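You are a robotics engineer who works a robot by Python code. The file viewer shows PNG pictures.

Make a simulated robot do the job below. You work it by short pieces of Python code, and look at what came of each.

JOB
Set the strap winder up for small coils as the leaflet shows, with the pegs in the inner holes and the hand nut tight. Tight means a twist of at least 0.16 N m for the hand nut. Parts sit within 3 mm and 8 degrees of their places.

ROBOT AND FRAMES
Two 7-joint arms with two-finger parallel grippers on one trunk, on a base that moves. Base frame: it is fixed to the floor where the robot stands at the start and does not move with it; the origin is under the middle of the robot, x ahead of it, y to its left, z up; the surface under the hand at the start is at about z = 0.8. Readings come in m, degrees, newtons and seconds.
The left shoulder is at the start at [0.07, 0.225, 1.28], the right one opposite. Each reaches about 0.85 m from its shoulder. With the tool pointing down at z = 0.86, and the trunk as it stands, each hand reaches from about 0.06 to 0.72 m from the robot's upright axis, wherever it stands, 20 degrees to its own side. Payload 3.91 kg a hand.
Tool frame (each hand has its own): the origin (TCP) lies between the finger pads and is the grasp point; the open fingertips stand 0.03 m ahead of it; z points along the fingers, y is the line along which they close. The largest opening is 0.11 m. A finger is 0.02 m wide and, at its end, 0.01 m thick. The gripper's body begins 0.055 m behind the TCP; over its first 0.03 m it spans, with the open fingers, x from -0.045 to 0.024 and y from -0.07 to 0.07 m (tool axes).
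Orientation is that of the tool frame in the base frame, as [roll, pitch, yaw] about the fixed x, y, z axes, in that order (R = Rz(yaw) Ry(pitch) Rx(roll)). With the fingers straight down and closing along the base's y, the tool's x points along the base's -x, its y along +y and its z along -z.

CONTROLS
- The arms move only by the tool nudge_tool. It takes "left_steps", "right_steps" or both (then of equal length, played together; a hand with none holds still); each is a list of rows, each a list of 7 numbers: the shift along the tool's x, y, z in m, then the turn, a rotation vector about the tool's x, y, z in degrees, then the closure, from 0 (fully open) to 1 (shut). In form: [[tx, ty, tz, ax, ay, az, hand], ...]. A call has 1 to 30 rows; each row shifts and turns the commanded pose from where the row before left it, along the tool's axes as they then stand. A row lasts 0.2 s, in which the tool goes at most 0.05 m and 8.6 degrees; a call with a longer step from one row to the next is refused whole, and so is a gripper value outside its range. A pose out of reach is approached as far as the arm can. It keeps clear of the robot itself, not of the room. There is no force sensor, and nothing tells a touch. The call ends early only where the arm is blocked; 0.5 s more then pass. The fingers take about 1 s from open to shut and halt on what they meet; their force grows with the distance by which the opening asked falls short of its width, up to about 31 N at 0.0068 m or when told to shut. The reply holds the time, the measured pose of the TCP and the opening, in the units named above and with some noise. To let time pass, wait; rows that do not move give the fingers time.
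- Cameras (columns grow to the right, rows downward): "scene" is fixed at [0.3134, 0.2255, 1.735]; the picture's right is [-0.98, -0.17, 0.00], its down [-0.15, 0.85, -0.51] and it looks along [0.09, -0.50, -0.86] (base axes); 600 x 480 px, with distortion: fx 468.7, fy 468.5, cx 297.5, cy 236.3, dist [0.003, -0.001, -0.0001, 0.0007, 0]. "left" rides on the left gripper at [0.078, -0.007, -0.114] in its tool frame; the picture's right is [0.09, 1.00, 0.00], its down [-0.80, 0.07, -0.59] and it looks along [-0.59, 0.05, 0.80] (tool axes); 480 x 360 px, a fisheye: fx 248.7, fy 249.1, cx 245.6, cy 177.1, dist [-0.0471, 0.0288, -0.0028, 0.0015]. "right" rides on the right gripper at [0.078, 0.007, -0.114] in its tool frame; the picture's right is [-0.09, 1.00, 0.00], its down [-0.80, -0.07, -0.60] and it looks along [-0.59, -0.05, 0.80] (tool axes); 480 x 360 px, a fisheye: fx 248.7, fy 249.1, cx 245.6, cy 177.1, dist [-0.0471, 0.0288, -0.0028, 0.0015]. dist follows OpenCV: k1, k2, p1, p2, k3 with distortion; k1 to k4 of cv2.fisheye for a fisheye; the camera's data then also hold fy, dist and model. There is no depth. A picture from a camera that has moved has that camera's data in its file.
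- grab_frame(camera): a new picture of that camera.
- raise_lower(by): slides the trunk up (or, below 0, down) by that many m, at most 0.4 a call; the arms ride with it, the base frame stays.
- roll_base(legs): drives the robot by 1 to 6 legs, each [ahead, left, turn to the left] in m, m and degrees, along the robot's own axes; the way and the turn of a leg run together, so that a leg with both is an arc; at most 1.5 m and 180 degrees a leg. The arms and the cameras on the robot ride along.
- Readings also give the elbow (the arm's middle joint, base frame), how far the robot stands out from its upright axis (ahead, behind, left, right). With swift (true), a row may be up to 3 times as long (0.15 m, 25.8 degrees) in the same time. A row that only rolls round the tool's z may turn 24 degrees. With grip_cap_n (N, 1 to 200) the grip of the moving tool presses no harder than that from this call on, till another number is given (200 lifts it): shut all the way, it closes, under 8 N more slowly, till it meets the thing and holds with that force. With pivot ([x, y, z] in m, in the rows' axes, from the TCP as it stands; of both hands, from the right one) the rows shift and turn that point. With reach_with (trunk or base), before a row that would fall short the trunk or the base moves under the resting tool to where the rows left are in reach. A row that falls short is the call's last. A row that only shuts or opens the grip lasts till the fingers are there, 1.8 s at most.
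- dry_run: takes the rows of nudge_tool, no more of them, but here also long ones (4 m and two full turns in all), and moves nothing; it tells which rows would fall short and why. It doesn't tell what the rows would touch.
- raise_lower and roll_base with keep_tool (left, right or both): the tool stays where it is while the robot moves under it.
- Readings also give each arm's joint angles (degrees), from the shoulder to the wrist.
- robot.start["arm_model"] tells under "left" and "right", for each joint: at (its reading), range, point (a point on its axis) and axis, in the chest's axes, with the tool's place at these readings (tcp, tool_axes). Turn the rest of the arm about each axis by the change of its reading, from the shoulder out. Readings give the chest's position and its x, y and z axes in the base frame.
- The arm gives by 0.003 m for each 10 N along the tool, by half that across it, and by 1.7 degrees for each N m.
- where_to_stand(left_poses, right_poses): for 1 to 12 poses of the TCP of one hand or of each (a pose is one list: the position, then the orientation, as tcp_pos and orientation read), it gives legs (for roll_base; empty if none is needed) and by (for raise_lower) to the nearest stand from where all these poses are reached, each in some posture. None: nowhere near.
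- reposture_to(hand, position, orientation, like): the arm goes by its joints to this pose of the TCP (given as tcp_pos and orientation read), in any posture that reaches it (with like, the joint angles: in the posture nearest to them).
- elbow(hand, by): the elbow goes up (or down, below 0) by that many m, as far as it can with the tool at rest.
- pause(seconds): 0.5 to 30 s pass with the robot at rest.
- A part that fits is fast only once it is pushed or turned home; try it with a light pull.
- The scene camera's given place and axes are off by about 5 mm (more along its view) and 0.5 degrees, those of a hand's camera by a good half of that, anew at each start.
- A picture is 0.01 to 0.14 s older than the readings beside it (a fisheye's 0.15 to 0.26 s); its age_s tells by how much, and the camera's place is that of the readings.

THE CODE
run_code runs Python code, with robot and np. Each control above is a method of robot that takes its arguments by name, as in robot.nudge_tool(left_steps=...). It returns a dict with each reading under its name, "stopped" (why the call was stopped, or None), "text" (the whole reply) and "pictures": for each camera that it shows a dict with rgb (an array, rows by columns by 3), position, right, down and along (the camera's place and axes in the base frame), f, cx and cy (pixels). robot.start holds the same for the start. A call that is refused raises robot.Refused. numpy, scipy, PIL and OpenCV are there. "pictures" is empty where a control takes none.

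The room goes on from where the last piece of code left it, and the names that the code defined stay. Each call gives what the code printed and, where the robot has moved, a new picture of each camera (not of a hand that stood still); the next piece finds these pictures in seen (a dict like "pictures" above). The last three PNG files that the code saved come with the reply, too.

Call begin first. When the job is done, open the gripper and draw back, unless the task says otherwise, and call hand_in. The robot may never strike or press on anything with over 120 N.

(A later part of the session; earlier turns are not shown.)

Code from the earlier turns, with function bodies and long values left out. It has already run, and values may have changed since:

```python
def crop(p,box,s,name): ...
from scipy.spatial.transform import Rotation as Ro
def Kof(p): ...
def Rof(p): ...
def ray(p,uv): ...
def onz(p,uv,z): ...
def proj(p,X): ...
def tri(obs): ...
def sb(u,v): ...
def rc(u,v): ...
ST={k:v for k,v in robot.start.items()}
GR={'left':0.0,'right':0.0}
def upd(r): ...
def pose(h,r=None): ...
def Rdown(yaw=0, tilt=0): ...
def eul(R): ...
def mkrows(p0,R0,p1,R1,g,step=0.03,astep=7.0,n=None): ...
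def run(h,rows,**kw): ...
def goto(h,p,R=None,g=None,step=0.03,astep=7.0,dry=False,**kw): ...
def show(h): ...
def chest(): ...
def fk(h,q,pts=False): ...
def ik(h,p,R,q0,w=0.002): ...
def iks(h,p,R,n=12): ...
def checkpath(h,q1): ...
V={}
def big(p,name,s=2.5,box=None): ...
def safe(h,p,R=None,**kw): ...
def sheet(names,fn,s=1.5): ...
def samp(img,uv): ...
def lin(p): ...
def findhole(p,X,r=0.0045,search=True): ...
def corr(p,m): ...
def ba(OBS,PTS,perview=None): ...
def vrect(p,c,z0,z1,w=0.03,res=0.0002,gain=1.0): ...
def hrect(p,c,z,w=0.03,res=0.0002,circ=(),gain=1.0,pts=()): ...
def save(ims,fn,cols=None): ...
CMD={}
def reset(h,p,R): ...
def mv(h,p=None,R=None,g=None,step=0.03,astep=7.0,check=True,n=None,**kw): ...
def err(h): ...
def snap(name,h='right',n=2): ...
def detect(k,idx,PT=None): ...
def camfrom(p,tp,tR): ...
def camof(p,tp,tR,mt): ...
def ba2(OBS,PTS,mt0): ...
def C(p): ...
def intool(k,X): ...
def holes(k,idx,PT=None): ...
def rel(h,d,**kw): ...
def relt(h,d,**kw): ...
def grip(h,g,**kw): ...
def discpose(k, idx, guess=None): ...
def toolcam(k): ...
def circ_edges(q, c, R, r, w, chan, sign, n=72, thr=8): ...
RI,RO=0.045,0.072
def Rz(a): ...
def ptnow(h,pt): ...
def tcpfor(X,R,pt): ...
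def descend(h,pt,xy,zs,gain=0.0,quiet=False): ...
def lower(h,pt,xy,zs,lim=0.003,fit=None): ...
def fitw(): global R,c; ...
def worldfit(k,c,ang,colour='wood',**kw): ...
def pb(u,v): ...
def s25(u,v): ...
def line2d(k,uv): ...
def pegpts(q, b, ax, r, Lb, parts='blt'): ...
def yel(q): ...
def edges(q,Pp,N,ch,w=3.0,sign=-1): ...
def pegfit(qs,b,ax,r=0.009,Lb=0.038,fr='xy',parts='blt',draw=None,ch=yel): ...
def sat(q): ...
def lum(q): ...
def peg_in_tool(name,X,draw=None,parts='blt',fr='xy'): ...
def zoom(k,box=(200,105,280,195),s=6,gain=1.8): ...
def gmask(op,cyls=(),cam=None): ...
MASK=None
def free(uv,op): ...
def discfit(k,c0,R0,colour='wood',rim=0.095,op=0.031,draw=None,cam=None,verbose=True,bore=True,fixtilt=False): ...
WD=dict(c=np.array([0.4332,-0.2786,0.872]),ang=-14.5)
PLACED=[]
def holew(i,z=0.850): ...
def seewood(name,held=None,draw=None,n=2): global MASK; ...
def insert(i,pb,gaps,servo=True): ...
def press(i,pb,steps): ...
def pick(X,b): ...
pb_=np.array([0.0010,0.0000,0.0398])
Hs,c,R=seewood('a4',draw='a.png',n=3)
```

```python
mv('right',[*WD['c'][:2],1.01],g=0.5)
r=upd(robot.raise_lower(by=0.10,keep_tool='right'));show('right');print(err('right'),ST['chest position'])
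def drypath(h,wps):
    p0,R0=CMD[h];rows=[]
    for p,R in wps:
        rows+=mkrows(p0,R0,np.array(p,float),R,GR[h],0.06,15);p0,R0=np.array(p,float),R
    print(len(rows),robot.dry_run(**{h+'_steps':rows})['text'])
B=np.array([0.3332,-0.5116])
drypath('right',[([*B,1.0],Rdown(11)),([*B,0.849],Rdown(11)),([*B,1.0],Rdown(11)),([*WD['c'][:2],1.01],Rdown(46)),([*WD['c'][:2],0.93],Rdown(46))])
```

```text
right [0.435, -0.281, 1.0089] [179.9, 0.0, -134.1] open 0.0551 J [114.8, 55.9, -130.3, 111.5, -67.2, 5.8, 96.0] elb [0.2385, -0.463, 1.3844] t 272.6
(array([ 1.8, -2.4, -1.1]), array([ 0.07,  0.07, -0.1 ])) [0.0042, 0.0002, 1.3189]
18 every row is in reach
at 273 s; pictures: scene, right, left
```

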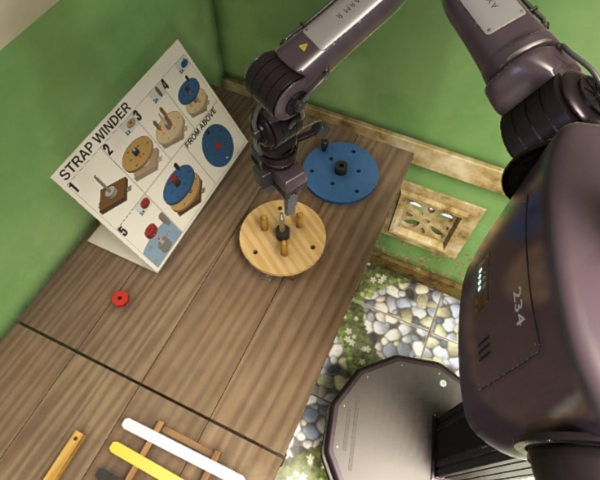

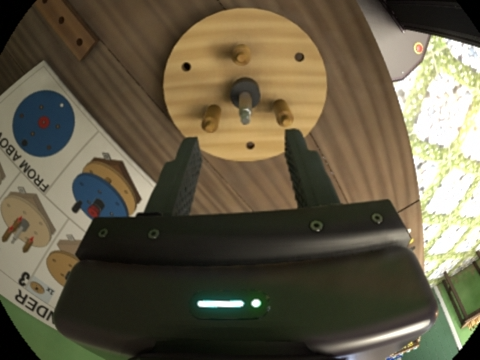

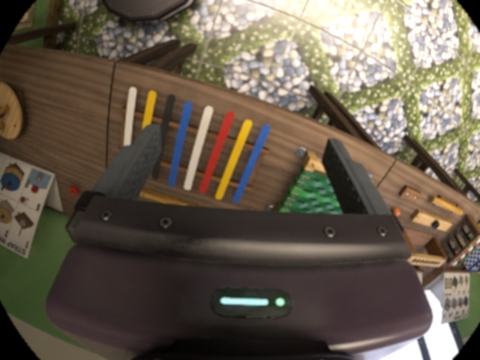

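```python
REF={}
for nm,z in(('ra',1.0),('rb',0.985),('rc',0.975)):
    mv('right',[*WD['c'][:2],z]);Hs,c,R=seewood(nm,n=3);REF[nm]=(c,R);print(c*1e3,np.degrees(np.arctan2(R[1,0],R[0,0])),err('right'))
mv('right',[*WD['c'][:2],1.01]);mv('right',[*B,1.0],Rdown(11));mv('right',[*B,0.88]);show('right')
def seeblue(name,c0,R0,draw=None,n=2,bore=True):
    global MASK
    snap(name,n=n);q=toolcam(name)
    cr=c0+R0@[0.083,0,0.022]
    MASK=gmask(ST['right_opening'],[(q,c0+R0@[0,0,0.022],c0,0.017),(q,cr,cr-[0,0,0.036],0.011)])
    c,R=discfit(name,c0,R0,'blue',draw=draw,bore=bore);MASK=None
    return c,R
snap('tmp');p=V['tmp']
cb,Rb=seeblue('bl0',intool('tmp',[*B,0.832]),p['tR'].T@Rz(-49.2)@np.diag([1.,-1,-1]),'a.png')
```

```text
ra world hub [ 432.3 -279.   871.7] ang -13.86 tilt in tool [ 0.03 -0.21]
[  0.5173   2.4928 125.9898] -120.23966454581647 (array([ 1.1, -1.9, -2.3]), array([ 0.07, -0.07, -0.1 ]))
rb world hub [ 432.4 -279.1  872.7] ang -13.88 tilt in tool [-0.07 -0.15]
[  0.6644   2.3057 112.4538] -120.22269910601274 (array([ 1.5, -1.8,  0.1]), array([ 0.07,  0.07, -0.1 ]))
rc world hub [ 433.2 -278.7  872.5] ang -13.82 tilt in tool [-0.06 -0.1 ]
[ -0.0697   2.6818 102.2841] -120.27693053050636 (array([ 2. , -2.1, -0.2]), array([ 0.07,  0.07, -0.1 ]))
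right [0.3344, -0.5113, 0.8793] [-180.0, 0.1, -169.1] open 0.0551 J [97.8, 86.8, -134.3, 93.7, -53.3, -1.9, 85.2] elb [0.1013, -0.5228, 1.3167] t 280.9
bl0 n 6 69 mad 0.11 hub [ 2.74  1.43 46.31] axis [0.01 0.2 ] ang -119.86
at 282 s; pictures: scene, right, a.png
```

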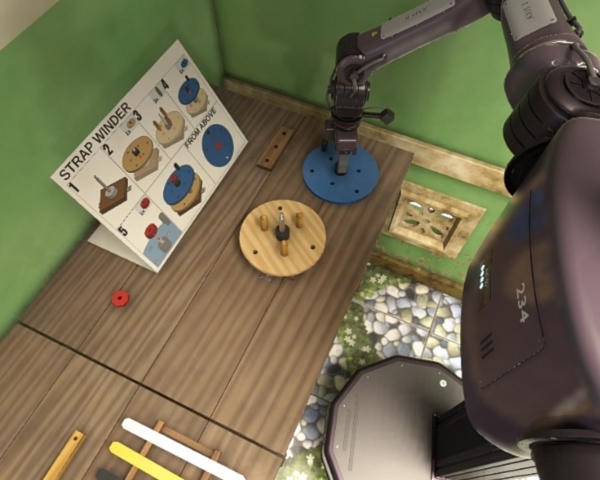

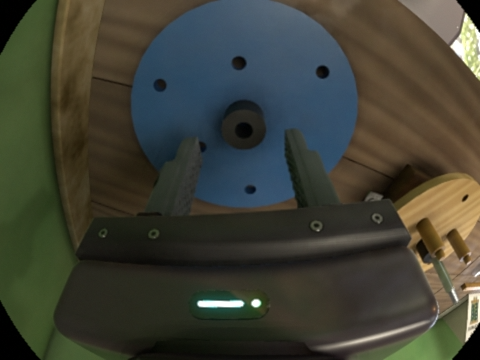

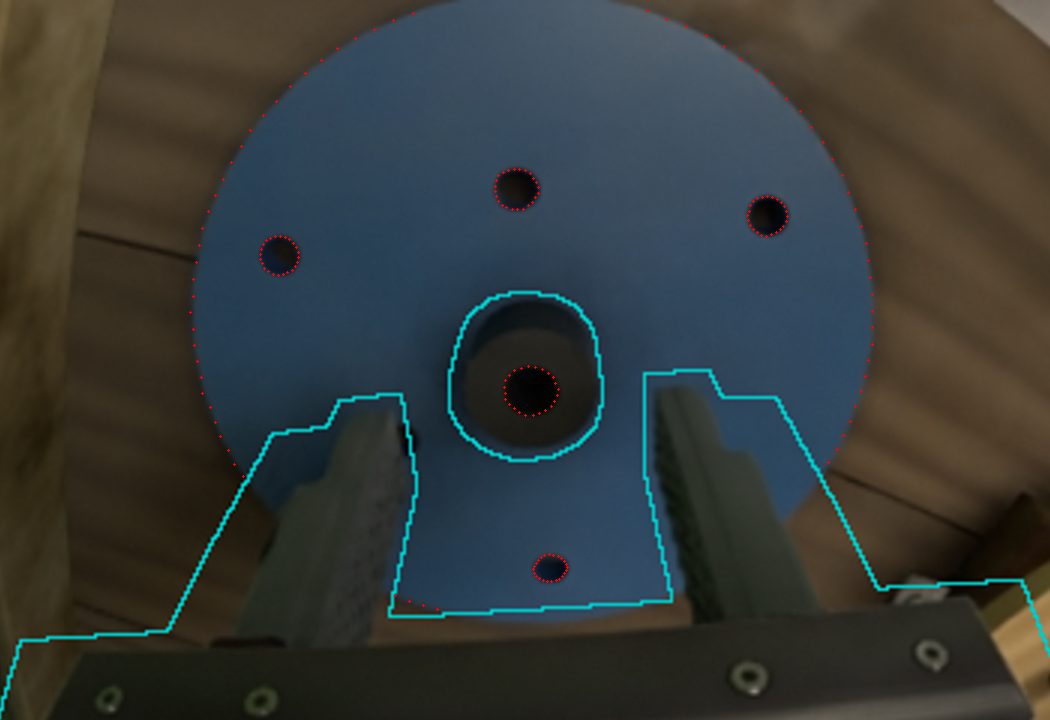

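```python
def centre_blue(z,name):
    global cb,Rb
    d=np.array([cb[0],cb[1]-0.00025,cb[2]-z]);relt('right',d,step=0.01)
    cb,Rb=seeblue(name,cb-d,Rb)
centre_blue(0.022,'bl1');centre_blue(0.012,'bl2')
if np.hypot(cb[0],cb[1]-0.00025)>0.0008: centre_blue(0.012,'bl2')
grip('right',1.0);cb,Rb=seeblue('bl3',cb,Rb);show('right')
rel('right',[0,0,0.02],step=0.005);cb,Rb=seeblue('bl4',cb,Rb)
mv('right',[*B,1.0]);cb,Rb=seeblue('bl5',cb,Rb,'a.png');show('right')
```

```text
bl1 n 5 66 mad 0.09 hub [-0.81  1.02 21.2 ] axis [-0.18  0.07] ang -119.82
bl2 n 5 64 mad 0.10 hub [ 0.41  0.22 12.17] axis [-0.08  0.18] ang -119.90
bl3 n 5 69 mad 0.08 hub [ 1.36  0.25 12.39] axis [-0.2  -0.03] ang -119.43
right [0.3329, -0.511, 0.8448] [-180.0, -0.1, -169.0] open 0.0303 J [91.9, 82.3, -135.7, 90.5, -46.1, -0.2, 87.1] elb [0.1234, -0.5214, 1.3085] t 286.3
bl4 n 2 68 mad 0.10 hub [ 1.31  0.2  12.65] axis [-0.52  0.05] ang -119.43
bl5 n 2 69 mad 0.12 hub [ 1.2   0.2  12.74] axis [-0.48 -0.03] ang -119.43
right [0.3342, -0.5148, 1.0004] [-180.0, -0.1, -169.1] open 0.0295 J [105.2, 98.0, -113.1, 102.7, -82.6, -3.9, 83.9] elb [0.0486, -0.5253, 1.3068] t 290.1
at 290 s; pictures: scene, right, a.png
```

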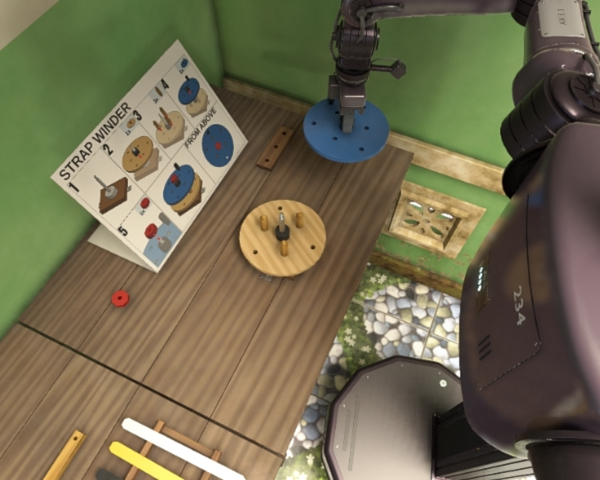

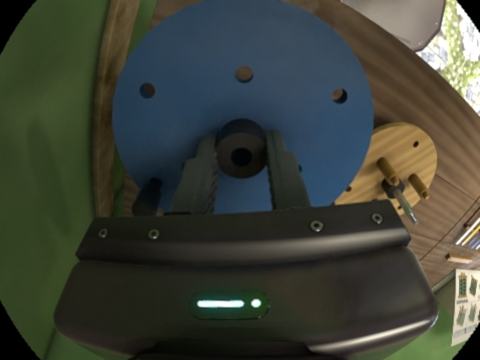

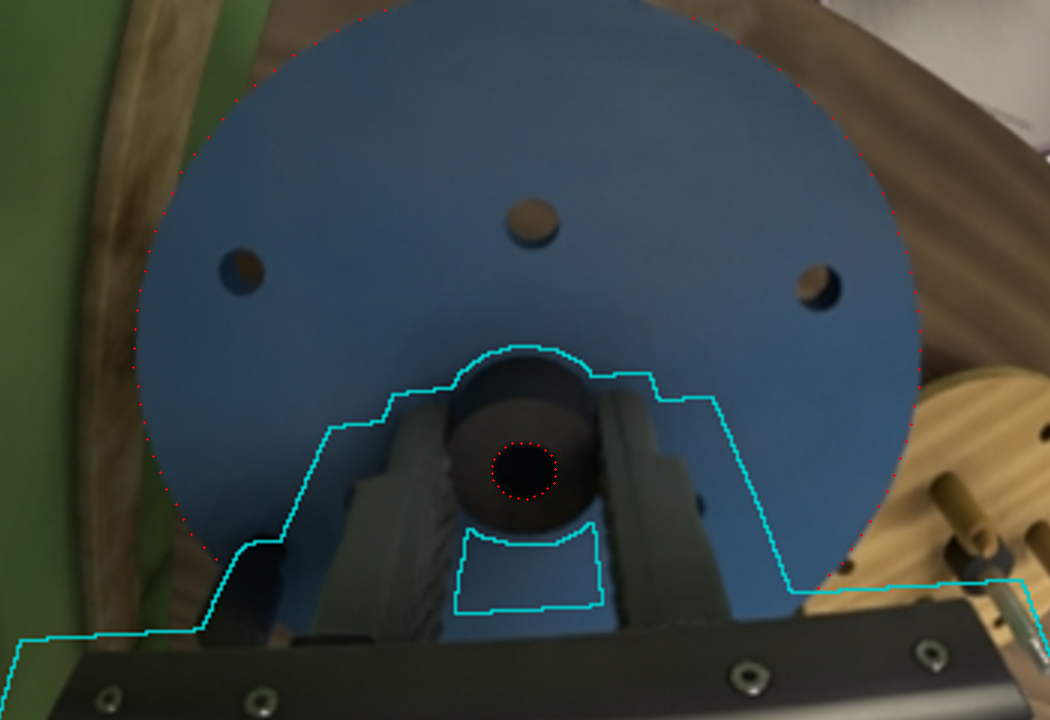

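```python
def reblue(name,c0,R0,draw=None):
    global MASK
    q=toolcam(name);cr=c0+R0@[0.083,0,0.022]
    MASK=gmask(0.03,[(q,c0+R0@[0,0,0.022],c0,0.017),(q,cr,cr-[0,0,0.036],0.011)])
    g=q['rgb'].astype(float);ch=g[...,2];best=[]
    for a in np.arange(-30,30,0.5):
        R=R0@Rz(a);H=np.array([c0+R@[r*np.cos(t),r*np.sin(t),0.022] for r,t in((RI,2*np.pi/3),(RO,np.pi/3),(RO,np.pi))])
        o=np.array([[0,0,0]]+[[0.003*np.cos(t),0.003*np.sin(t),0] for t in np.arange(8)*np.pi/4])
        X=(H[:,None]+o[None]).reshape(-1,3);uv=proj(q,X);best.append(((samp(g[...,2],uv)-0.5*samp(g[...,0],uv)).mean(),a))
    a=min(best)[1]
    c,R=discfit(name,c0,R0@Rz(a),'blue',draw=draw);MASK=None
    return c,R
for k in('bl3','bl4','bl5'): c_,R_=reblue(k,cb,Rb)
robot.pause(seconds=3);snap('bl6');cb,Rb=reblue('bl6',c_,R_,'a.png');show('right')
```

```text
bl3 n 5 69 mad 0.08 hub [ 1.36  0.25 12.39] axis [-0.2  -0.03] ang -119.43
bl4 n 5 68 mad 0.11 hub [ 1.39  0.26 12.6 ] axis [-0.54  0.  ] ang -113.41
bl5 n 5 68 mad 0.12 hub [ 1.48  0.21 12.72] axis [-0.65 -0.05] ang -113.37
bl6 n 5 67 mad 0.12 hub [ 1.48  0.22 12.73] axis [-0.63 -0.06] ang -113.37
right [0.3345, -0.5149, 1.0003] [-180.0, -0.1, -169.0] open 0.0295 J [105.2, 98.0, -113.1, 102.7, -82.6, -3.9, 83.9] elb [0.0486, -0.5253, 1.3068] t 293.6
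at 294 s; pictures: scene, a.png
```

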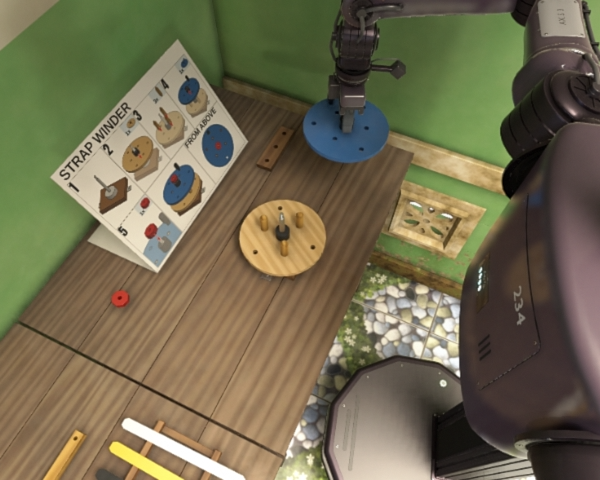

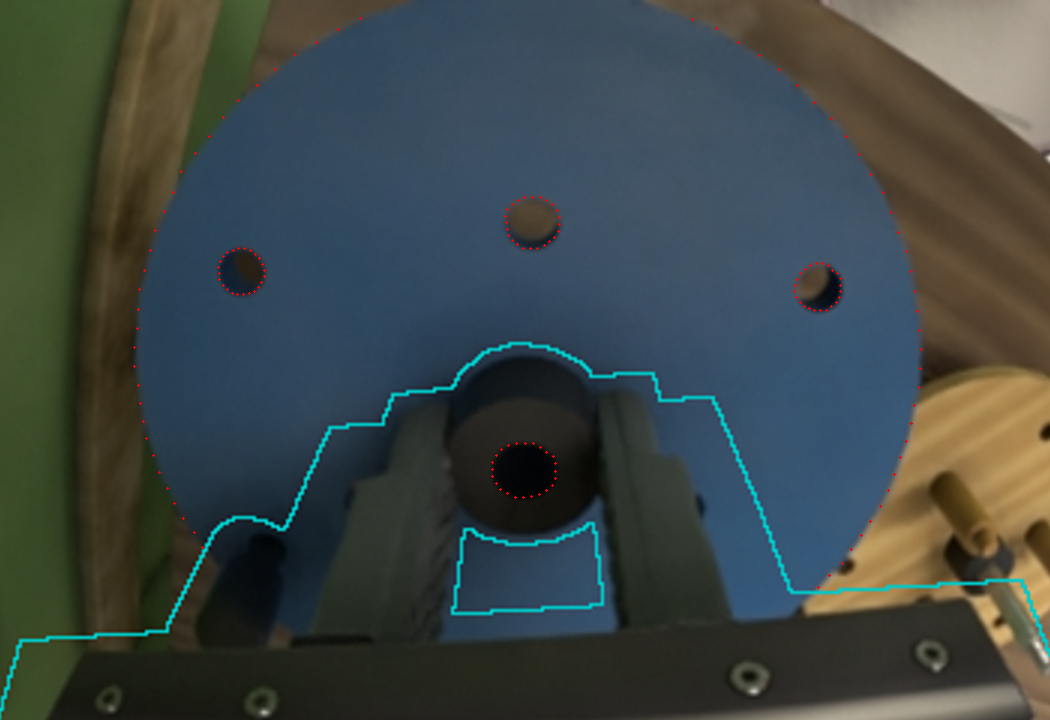

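```python
SP=np.array([0.4327,-0.2790])
bore=cb+Rb[:,2]*0.032;print(bore)
Rw=Rdown(52.85)@Ro.from_euler('y',0.5,degrees=True).as_matrix()
mv('right',[*B,1.015]);mv('right',tcpfor([SP[0]-0.001,SP[1]+0.001,0.970],Rw,bore),Rw)
es=descend('right',bore,SP,[0.963,0.958,0.953,0.948]);print(es.mean(0)*1e3)
def fitb(draw=None):
    global cb,Rb
    snap('tmp',n=2);cb,Rb=reblue('tmp',cb,Rb,draw);p=V['tmp'];W=p['tR']@Rb;print('   world ang %.2f'%np.degrees(np.arctan2(W[1,0],W[0,0])),'axis',np.round(np.degrees(W[:2,2]),2))
fitb('a.png');show('right')
```

```text
[0.0011 0.0002 0.0447]
z 0.9630 err mm [ 0.2 -1.1 -0.9] cmderr [ 1.  -2.3 -0.9] [ 0.32 -0.24  0.05]
z 0.9580 err mm [ 1.7 -1.9  0.6] cmderr [ 2.5 -3.1  0.6] [ 0.32 -0.24  0.05]
z 0.9530 err mm [ 0.2 -2.4 -1. ] cmderr [ 1.  -3.6 -1. ] [ 0.32 -0.24  0.05]
z 0.9480 err mm [ 0.5 -0.6  1. ] cmderr [ 1.3 -1.8  1. ] [ 0.32 -0.24  0.05]
[ 0.6771 -1.4502 -0.1047]
tmp n 5 66 mad 0.11 hub [ 1.46  0.2  12.74] axis [-0.51  0.11] ang -113.43
   world ang -13.67 axis [0.17 0.39]
right [0.4341, -0.2787, 0.9937] [180.0, -0.1, -127.1] open 0.0295 J [103.0, 58.7, -117.4, 110.0, -72.6, 0.7, 86.9] elb [0.2395, -0.4723, 1.3444] t 303.6
at 304 s; pictures: scene, right, a.png
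```

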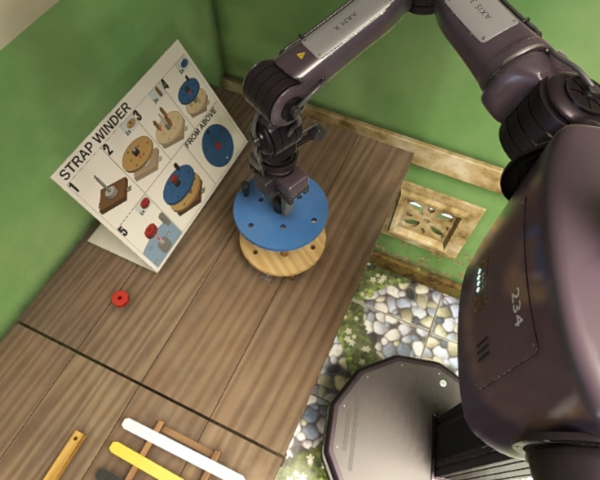

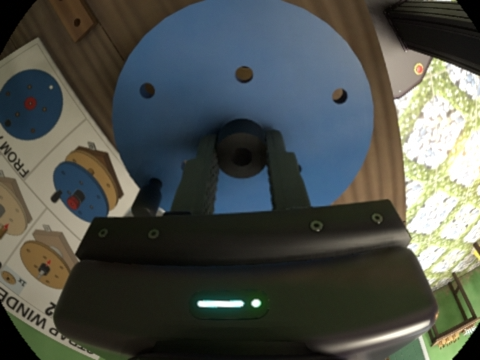

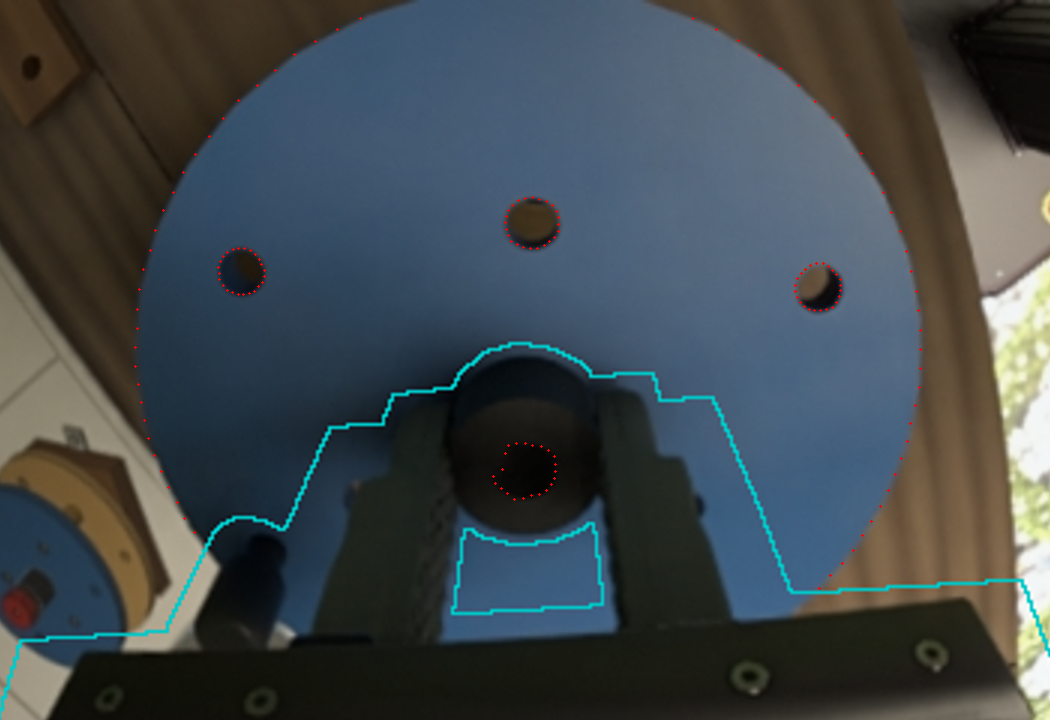

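```python
Rw=Ro.from_rotvec([-0.25,0.15,-0.15],degrees=True).as_matrix()@CMD['right'][1]
cur=CMD['right'][0]+CMD['right'][1]@bore
mv('right',tcpfor(cur+[-0.0006,0.0014,0],Rw,bore),Rw)
es=descend('right',bore,SP,[0.946,0.944,0.942]);print(es.mean(0)*1e3)
rel('right',[*(-0.6*es.mean(0)[:2]),0])
ok,es=lower('right',bore,SP,[0.938,0.934,0.930,0.925,0.921,0.918,0.915,0.911,0.906],fit=fitb);print(es.mean(0)*1e3)
save([zoom('tmp',(130,50,360,200),5,1.8)],'a.png')
```

```text
z 0.9460 err mm [-0.1 -0.1 -1.4] cmderr [ 1.7 -2.4 -1.4] [-0.17  0.29  0.2 ]
z 0.9440 err mm [ 0.6 -0.8 -1.6] cmderr [ 2.4 -3.1 -1.6] [-0.17  0.29  0.2 ]
z 0.9420 err mm [ 0.3  0.6 -0.3] cmderr [ 2.1 -1.7 -0.3] [-0.17  0.29  0.2 ]
[ 0.2607 -0.1256 -1.1015]
z 0.9380 err mm [-0.1  0.4 -0.6] cmderr [ 1.9 -2.  -0.6] [-0.17  0.29  0.2 ]
tmp n 5 66 mad 0.12 hub [ 1.5   0.36 12.7 ] axis [-0.63 -0.07] ang -113.43
   world ang -13.67 axis [-0.31 -0.36]
z 0.9340 err mm [-0.1 -0.  -1.5] cmderr [ 1.9 -2.4 -1.5] [-0.17  0.29  0.2 ]
tmp n 5 67 mad 0.12 hub [ 1.44  0.3  12.74] axis [-0.54  0.01] ang -113.40
   world ang -13.70 axis [-0.43 -0.38]
z 0.9300 err mm [ 0.2 -0.7 -0.9] cmderr [ 2.2 -3.1 -0.9] [-0.17  0.29  0.2 ]
tmp n 5 68 mad 0.12 hub [ 1.37  0.29 12.67] axis [-0.51  0.02] ang -113.28
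   world ang -13.82 axis [-0.45 -0.4 ]
z 0.9250 err mm [-0.7  0.   0.1] cmderr [ 1.3 -2.4  0.1] [-0.09  0.23  0.2 ]
tmp n 5 67 mad 0.12 hub [ 1.44  0.28 12.69] axis [-0.58  0.01] ang -113.34
   world ang -13.76 axis [-0.34 -0.27]
z 0.9210 err mm [-0.9  1.1 -1.5] cmderr [ 1.1 -1.3 -1.5] [-0.17  0.29  0.2 ]
tmp n 5 67 mad 0.10 hub [ 1.49  0.35 12.72] axis [-0.69 -0.08] ang -113.40
   world ang -13.70 axis [-0.27 -0.32]
z 0.9180 err mm [-0.5  0.7 -0.8] cmderr [ 1.5 -1.7 -0.8] [-0.17  0.29  0.2 ]
tmp n 5 67 mad 0.14 hub [ 1.51  0.24 12.77] axis [-0.73  0.03] ang -113.41
   world ang -13.69 axis [-0.32 -0.21]
z 0.9150 err mm [-0.2  0.3 -1.8] cmderr [ 1.8 -2.1 -1.8] [-0.17  0.29  0.2 ]
tmp n 5 67 mad 0.12 hub [ 1.49  0.33 12.75] axis [-0.7  -0.06] ang -113.40
   world ang -13.70 axis [-0.27 -0.3 ]
z 0.9110 err mm [ 0.2 -0.5 -1.1] cmderr [ 2.2 -2.9 -1.1] [-0.17  0.29  0.2 ]
tmp n 4 67 mad 0.14 hub [ 1.56  0.28 12.85] axis [-0.8  -0.02] ang -113.43
   world ang -13.67 axis [-0.24 -0.19]
z 0.9060 err mm [ 0.8 -0.2 -1.6] cmderr [ 2.8 -2.6 -1.6] [-0.17  0.29  0.2 ]
tmp n 4 66 mad 0.12 hub [ 1.58  0.31 12.78] axis [-0.8  -0.04] ang -113.46
   world ang -13.64 axis [-0.23 -0.2 ]
[-0.1452  0.1036 -1.0797]
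at 322 s; pictures: scene, right, a.png
```

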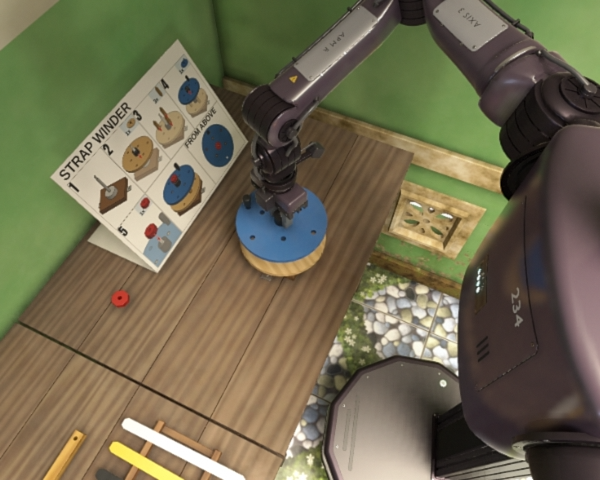

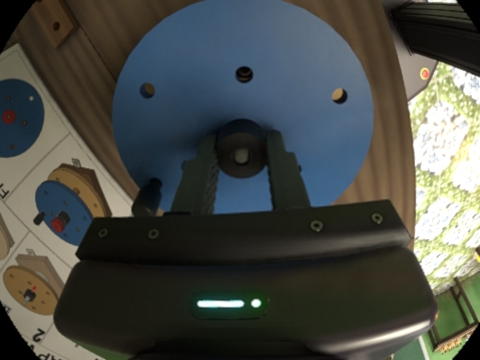

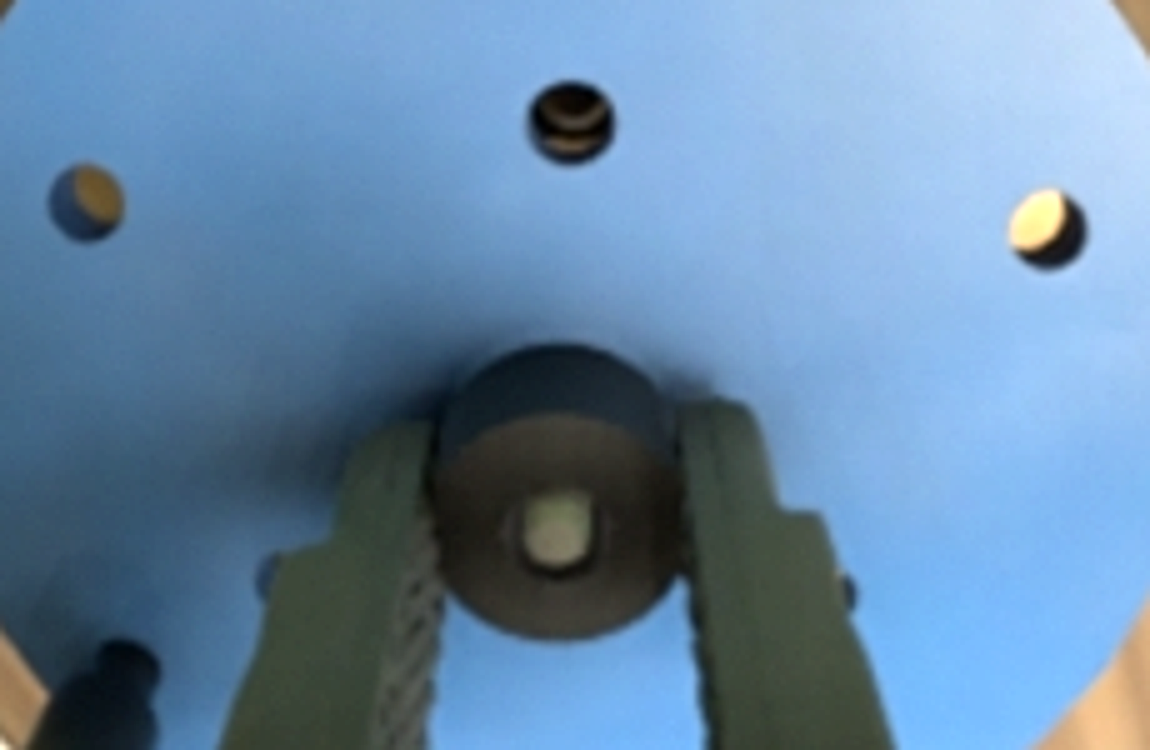

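```python
Z=[]
def fitb2():
    fitb();Z.append(zoom('tmp',(228,58,260,90),8,2.0))
ok,es=lower('right',bore,SP,[0.902,0.899,0.897,0.895,0.893,0.891,0.8895,0.888],lim=0.0022,fit=fitb2)
save(Z,'a.png',4)
```

```text
z 0.9020 err mm [-0.6 -0.  -0.9] cmderr [ 1.4 -2.4 -0.9] [-0.17  0.29  0.2 ]
tmp n 4 67 mad 0.12 hub [ 1.54  0.28 12.79] axis [-0.67 -0.01] ang -113.46
   world ang -13.64 axis [-0.33 -0.29]
z 0.8990 err mm [ 0.4  0.3 -0. ] cmderr [ 2.4 -2.1 -0. ] [-0.17  0.29  0.2 ]
tmp n 4 68 mad 0.12 hub [ 1.55  0.26 12.84] axis [-0.7   0.02] ang -113.47
   world ang -13.63 axis [-0.34 -0.25]
z 0.8970 err mm [-0.  -0.3 -0.6] cmderr [ 2.  -2.7 -0.6] [-0.17  0.29  0.2 ]
tmp n 4 67 mad 0.13 hub [ 1.59  0.24 12.86] axis [-0.81 -0.  ] ang -113.49
   world ang -13.61 axis [-0.26 -0.17]
z 0.8950 err mm [-1.   0.8 -1.9] cmderr [ 1.  -1.6 -1.9] [-0.17  0.29  0.2 ]
tmp n 4 67 mad 0.12 hub [ 1.65  0.31 12.74] axis [-0.84 -0.07] ang -113.47
   world ang -13.63 axis [-0.18 -0.19]
z 0.8930 err mm [ 1.  -0.9 -1. ] cmderr [ 3.  -3.3 -1. ] [-0.17  0.29  0.2 ]
tmp n 4 67 mad 0.12 hub [ 1.6   0.31 12.77] axis [-0.79 -0.05] ang -113.45
   world ang -13.65 axis [-0.23 -0.22]
z 0.8910 err mm [-0.3 -0.3 -0.3] cmderr [ 1.7 -2.7 -0.3] [-0.17  0.29  0.2 ]
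tmp n 4 67 mad 0.11 hub [ 1.57  0.33 12.77] axis [-0.69 -0.02] ang -113.44
   world ang -13.66 axis [-0.31 -0.28]
z 0.8895 err mm [-0.4 -0.3  1.1] cmderr [ 1.6 -2.7  1.1] [-0.09  0.23  0.2 ]
tmp n 4 67 mad 0.11 hub [ 1.6   0.3  12.73] axis [-0.79 -0.03] ang -113.46
   world ang -13.64 axis [-0.18 -0.12]
z 0.8880 err mm [-0.3 -0.2  2.5] cmderr [ 1.6 -2.6  2.5] [-0.15  0.15  0.2 ]
tmp n 4 67 mad 0.11 hub [ 1.58  0.34 12.71] axis [-0.75 -0.08] ang -113.42
   world ang -13.67 axis [-0.09 -0.25]
resist
at 334 s; pictures: scene, right, a.png
```

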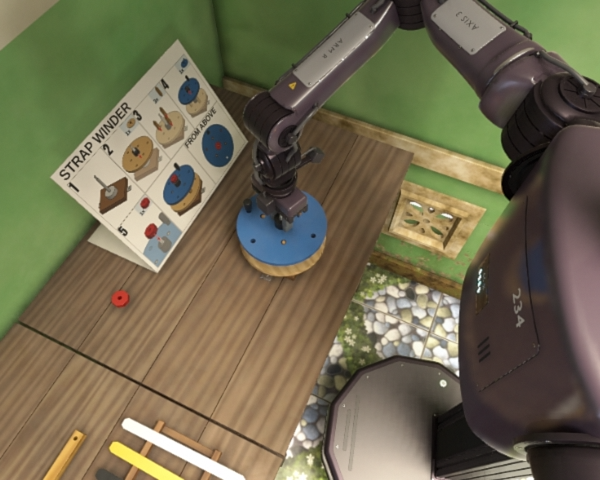

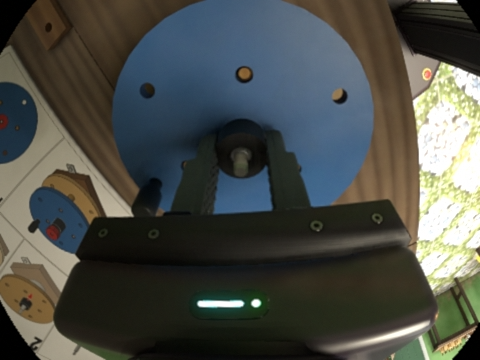

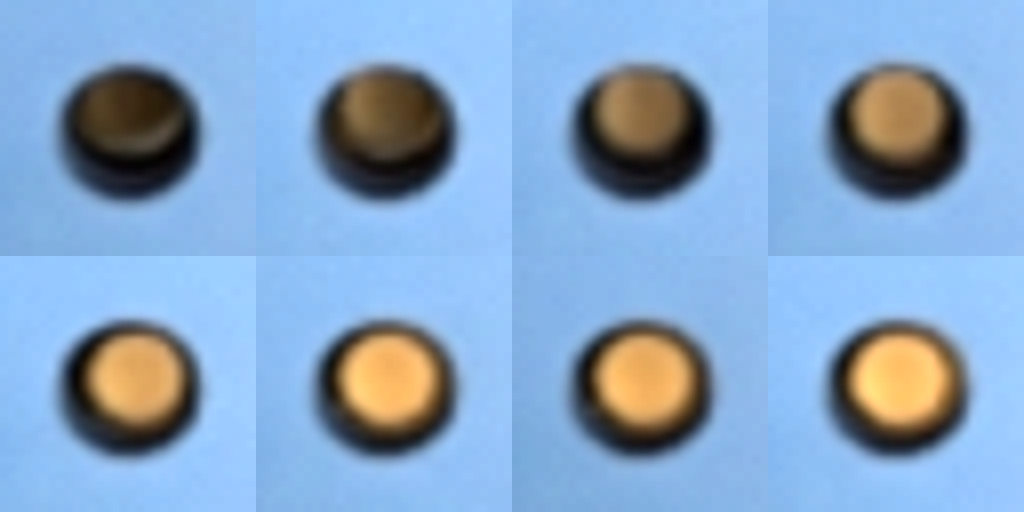

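```python
rel('right',[0,0,0.003]);grip('right',0.35);fitb()
rel('right',[0,0,0.05],step=0.01);snap('bl7',n=3);p=V['bl7']
BL=dict(c=np.array([*SP,0.922]),ang=-13.7)
def seeblueW(name,draw=None,n=2):
    global MASK
    p=snap(name,n=n);c0=intool(name,BL['c']);R0=p['tR'].T@Rz(BL['ang'])@np.diag([1.,-1,-1]);q=toolcam(name);cr=c0+R0@[0.083,0,0.022]
    MASK=gmask(ST['right_opening'],[(q,c0+R0@[0,0,0.022],c0-[0,0,0.018],0.02),(q,cr,cr-[0,0,0.036],0.011)]+[(q,c0+R0@Rz(120*i)@[RI,0,0.022],c0+R0@Rz(120*i)@[RI,0,0.021],0.007) for i in range(3)])
    c,R=discfit(name,c0,R0,'blue',draw=draw,bore=False,verbose=False);MASK=None
    W=p['tR']@R;BL['ang']=np.degrees(np.arctan2(W[1,0],W[0,0]))
    print(name,'hub tool',np.round(c*1e3,2),'world',np.round((p['tp']+p['tR']@c)*1e3,1),'ang %.2f'%BL['ang'],'axis tool',np.round(np.degrees(R[:2,2]),2))
    return c,R
seeblueW('bl7','a.png')
NUT=tri([(seen['scene'],(120,297.5)),(C('w3'),((809-720)/1.5,(520-360)/1.5)),(C('g6'),(71,79)),(C('L1'),(480-121/5-.5,330-772/5-.5))]);print(NUT)
NUT=NUT[0]
for y in(0,45,90):
    print(y,robot.where_to_stand(right_poses=[[*NUT[:2],0.833,*eul(Rdown(y))],[*NUT[:2],0.93,*eul(Rdown(y))]])['text'])
    print(y,robot.where_to_stand(left_poses=[[*NUT[:2],0.833,*eul(Rdown(y))],[*NUT[:2],0.93,*eul(Rdown(y))]])['text'])
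```

```text
tmp n 4 64 mad 0.14 hub [ 2.01  0.08 12.41] axis [-1.1  -0.12] ang -113.42
   world ang -13.68 axis [0.08 0.06]
bl7 hub tool [ 0.1  -0.17 62.85] world [ 432.2 -280.7  922.3] ang -13.69 axis tool [-1.32  0.27]
(array([ 0.7427, -0.0859,  0.8213]), [array([1.5, 2.2]), array([-0.8, -1.2]), array([-1.5, -0.3]), array([0.2, 0.7])])
0 legs: [[0.075, 0.0, 0.0], [0.0, 0.0, 30.0]]
by: -0.2
0 legs: [[0.15, -0.15, 0.0], [0.0, 0.0, -15.0]]
by: -0.1
45 legs: [[0.075, 0.075, 0.0], [0.0, 0.0, 30.0]]
by: -0.1
45 legs: [[0.225, -0.225, 0.0]]
by: 0.0
90 legs: [[0.075, 0.0, 0.0], [0.0, 0.0, 30.0]]
by: -0.2
90 legs: [[0.15, -0.15, 0.0], [0.0, 0.0, -15.0]]
by: -0.1
at 339 s; pictures: scene, right, a.png
```

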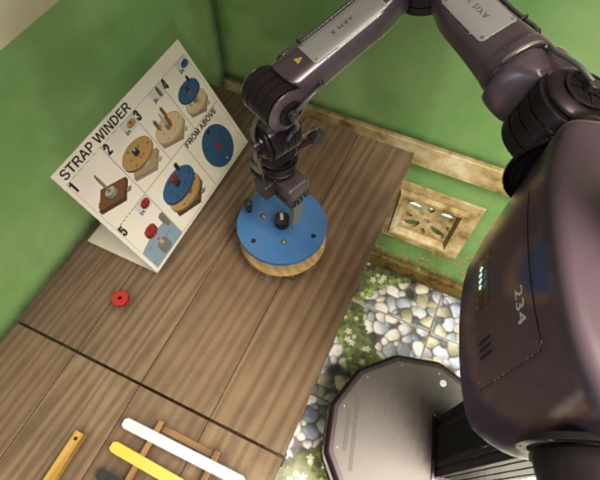

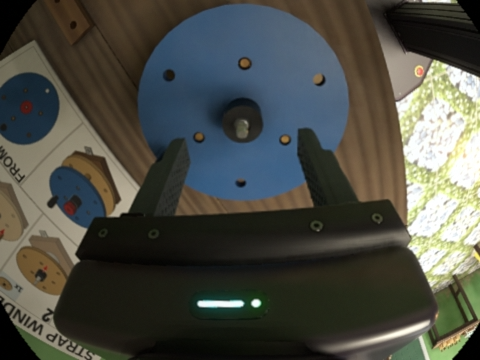

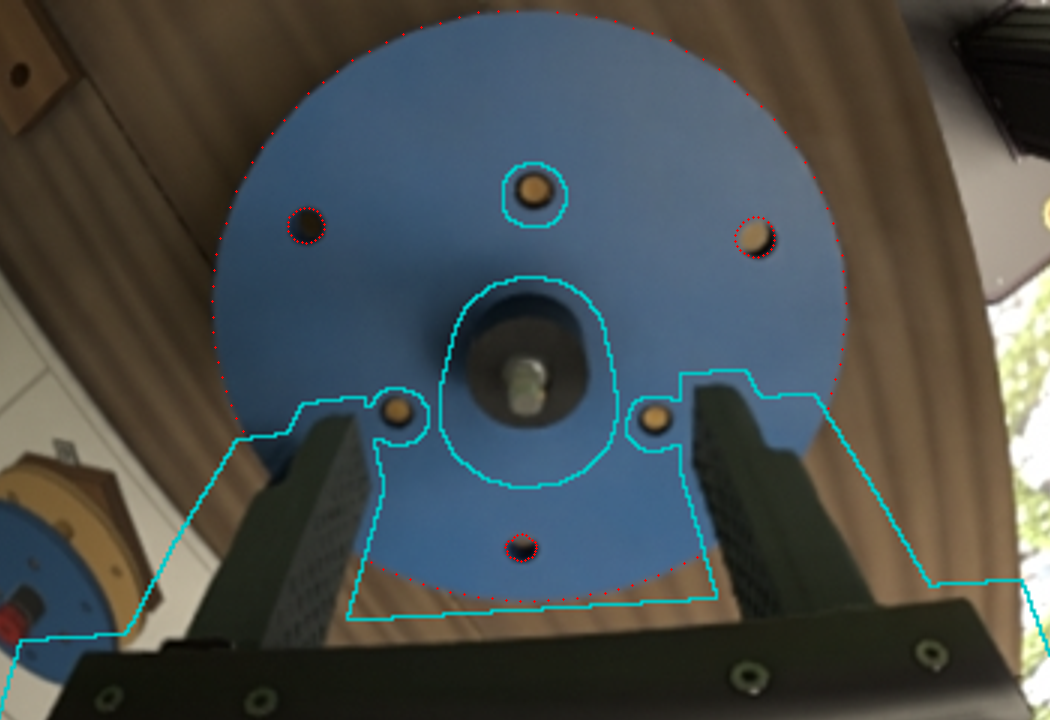

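```python
mv('right',[*SP,1.03],Rdown(50));show('right')
_chest=chest
for hd,dx,zc in[(30,0,1.2),(30,0,1.15),(35,0,1.2),(25,0.04,1.18),(0,0.1,1.15)]:
    chest=lambda:(np.array([dx,0,zc]),Rz(hd))
    print(hd,dx,zc)
    for nm,p in dict(nut=[*NUT[:2],0.833],nutH=[*NUT[:2],0.93],mid=[0.6,-0.12,1.03],sp=[*SP,0.96],spH=[*SP,1.03]).items():
        qq,e=ik('right',np.array(p),Rdown(50),np.array([100,50,-120,80,-69,10,100.]));print('  ',nm,np.round(qq),round(e,3),fk('right',qq,True)[3])
chest=_chest
```

```text
right [0.4345, -0.2815, 1.0279] [-179.9, -0.1, -130.1] open 0.0716 J [107.4, 60.1, -116.6, 111.8, -76.2, 3.6, 90.3] elb [0.2282, -0.4758, 1.3616] t 339.8
30 0 1.2
   nut [  87.   33. -123.   32.  -68.   27.   76.] 0.0 [ 0.4688 -0.1564  1.1765]
   nutH [ 102.   36. -131.   43.  -74.   31.   78.] 0.0 [ 0.4665 -0.176   1.2421]
   mid [ 139.   61. -139.   96.  -84.   21.   96.] 0.0 [ 0.3954 -0.3242  1.3105]
   sp [ 35. 129. -54. 133. -61.  15.  89.] 0.0 [ 0.2116 -0.4167  1.3503]
   spH [ 38. 135. -43. 133. -68.  28.  88.] 0.0 [ 0.1799 -0.4072  1.3706]
30 0 1.15
   nut [  95.   35. -125.   39.  -71.   28.   77.] 0.0 [ 0.4694 -0.1712  1.1609]
   nutH [ 110.   34. -138.   44.  -76.   37.   78.] 0.0 [ 0.4606 -0.1728  1.2233]
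   mid [ 150.   56. -147.   95.  -84.   29.   95.] 0.018 [ 0.38   -0.3159  1.2973]
   sp [ 38. 134. -46. 133. -66.  24.  88.] 0.0 [ 0.188  -0.4105  1.3149]
   spH [ 38. 140. -35. 131. -73.  36.  86.] 0.0 [ 0.1632 -0.3962  1.3359]
35 0 1.2
   nut [  87.   45. -116.   41.  -69.   19.   75.] 0.0 [ 0.4806 -0.1776  1.182 ]
   nutH [ 105.   47. -128.   50.  -75.   25.   78.] 0.0 [ 0.4758 -0.1923  1.2451]
   mid [ 149.   70. -147.   99.  -84.   17.   96.] 0.175 [ 0.4015 -0.3297  1.2898]
   sp [ 45. 134. -65. 134. -62.  15.  85.] 0.0 [ 0.2036 -0.4061  1.3466]
   spH [ 46. 141. -52. 134. -71.  27.  84.] 0.0 [ 0.1735 -0.3975  1.3622]
25 0.04 1.18
   nut [  92.   35. -119.   49.  -69.   19.   82.] 0.0 [ 0.4933 -0.2082  1.1815]
   nutH [ 108.   35. -130.   56.  -73.   29.   85.] 0.0 [ 0.4846 -0.2144  1.2487]
   mid [ 142.   55. -139.  103.  -82.   26.  102.] 0.0 [ 0.4073 -0.337   1.3165]
   sp [ 36. 129. -46. 139. -64.  18.  92.] 0.0 [ 0.2118 -0.4313  1.3345]
   spH [ 39. 136. -35. 138. -71.  32.  91.] 0.0 [ 0.1798 -0.4194  1.3531]
0 0.1 1.15
   nut [  95.   -6. -135.   34.  -65.   40.   87.] 0.0 [ 0.464  -0.1789  1.1622]
   nutH [ 108.   -5. -139.   42.  -66.   49.   90.] 0.0 [ 0.4543 -0.1835  1.2296]
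   mid [ 135.   21. -128.   95.  -68.   40.  107.] 0.0 [ 0.3769 -0.314   1.3455]
   sp [ 146.   69. -135.  136.  -84.   19.  100.] 0.0 [ 0.2451 -0.4979  1.2428]
   spH [ 166.   62. -143.  134.  -84.   34.   98.] 0.0 [ 0.2198 -0.4805  1.296 ]
at 340 s; pictures: scene, right
```

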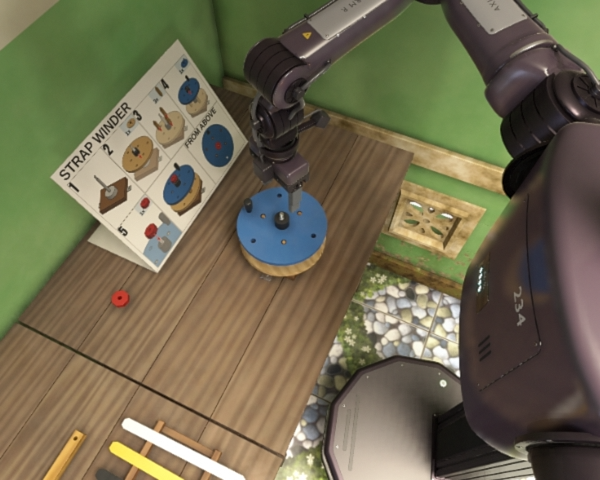

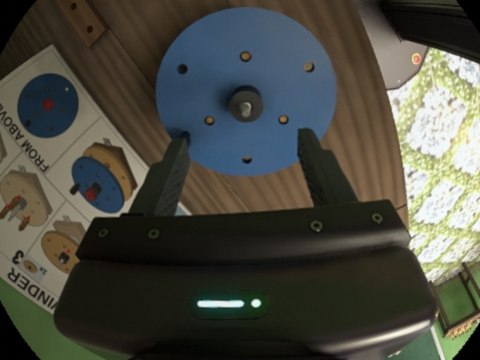

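```python
mv('right',[0.54,-0.09,1.02],Rdown(160));show('right')
r=upd(robot.roll_base(legs=[[0,0,35]],keep_tool='right'));print(r['text'])
```

```text
right [0.5394, -0.0916, 1.0204] [180.0, -0.1, -19.8] open 0.0716 J [106.4, 16.4, -122.6, 82.5, -64.0, 18.8, -4.2] elb [0.355, -0.2936, 1.3948] t 343.5
clock: 348.9
left_tcp_pos: [0.0133, 0.5573, 1.2205]
left_orientation: [-179.8, 0.0, -144.9]
left_opening: 0.1099
left_joint angles: [16.3, 134.3, -15.2, 118.4, -71.8, 39.4, 112.5]
left_elbow: [-0.2287, 0.3805, 1.5238]
right_tcp_pos: [0.5395, -0.0918, 1.0205]
right_orientation: [-180.0, 0.0, -20.2]
right_opening: 0.0716
right_joint angles: [123.0, 78.4, -133.9, 113.4, -76.9, 1.2, -2.3]
right_elbow: [0.408, -0.3404, 1.3491]
trunk travel left (down, up): [-0.816, 0.124]
robot x, y, heading: [0.0021, 0.0013, 34.7]
stands out: [0.45, 0.265, 0.52, 0.588]
chest position: [0.0029, 0.002, 1.3216]
chest axes: [[0.8191, 0.5737, -0.0025], [-0.5737, 0.8191, 0.0001], [0.0021, 0.0014, 1.0]]
at 349 s; pictures: scene, right, left
```

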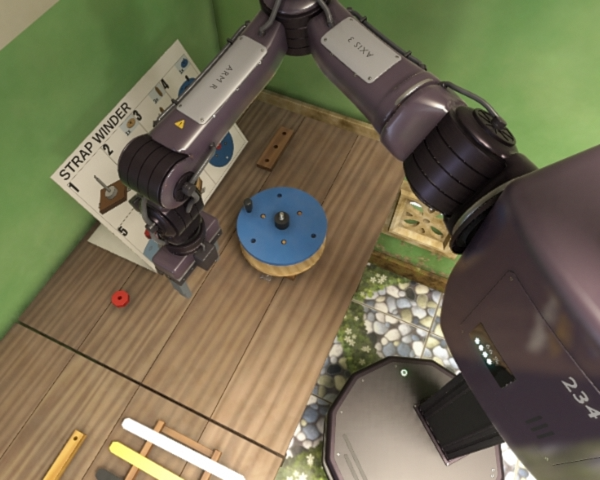

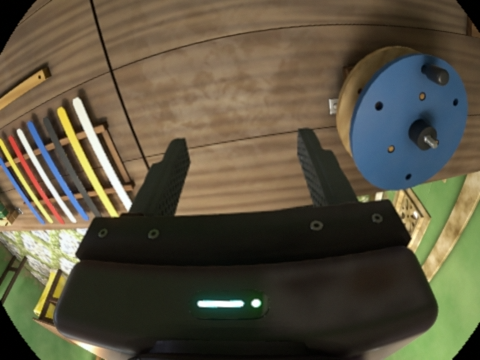

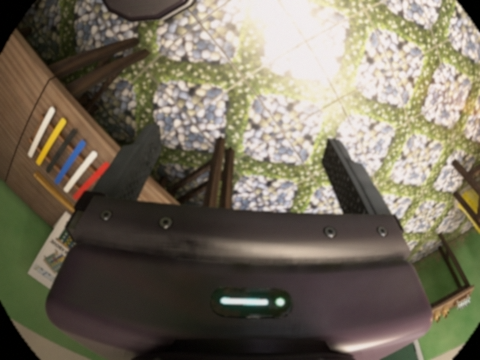

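```python
mv('right',[0.64,-0.06,0.96],Rdown(250));show('right')
r=upd(robot.raise_lower(by=-0.11,keep_tool='right'));show('right');print(err('right'),ST['chest position'])
mv('right',[0.72,-0.06,0.93],Rdown(255));snap('n0',n=3);show('right');print(err('right'))
big(V['n0'],'a.png',3,(60,0,440,240))
save([hrect('n0',NUT,0.814,0.03,0.0001,circ=(0.018,))],'b.png')
```

```text
right [0.6394, -0.0635, 0.9606] [179.9, 0.1, 69.8] open 0.0716 J [101.4, 60.9, -125.5, 84.6, -65.0, 7.6, -101.2] elb [0.4627, -0.2603, 1.3427] t 352.2
right [0.6398, -0.0636, 0.9609] [179.9, 0.1, 69.8] open 0.0716 J [116.1, 63.6, -123.2, 88.7, -80.7, 11.2, -102.2] elb [0.4491, -0.2771, 1.266] t 354.4
(array([-0.2, -3.6,  0.9]), array([-0.13, -0.06, -0.2 ])) [0.0023, 0.0012, 1.2119]
right [0.721, -0.0629, 0.9318] [180.0, 0.2, 74.8] open 0.0716 J [106.7, 50.6, -125.9, 62.0, -74.4, 19.7, -119.1] elb [0.476, -0.2107, 1.2612] t 356.1
(array([ 1. , -2.9,  1.8]), array([-0.19,  0.05, -0.2 ]))
at 356 s; pictures: scene, right, left, a.png, b.png
```

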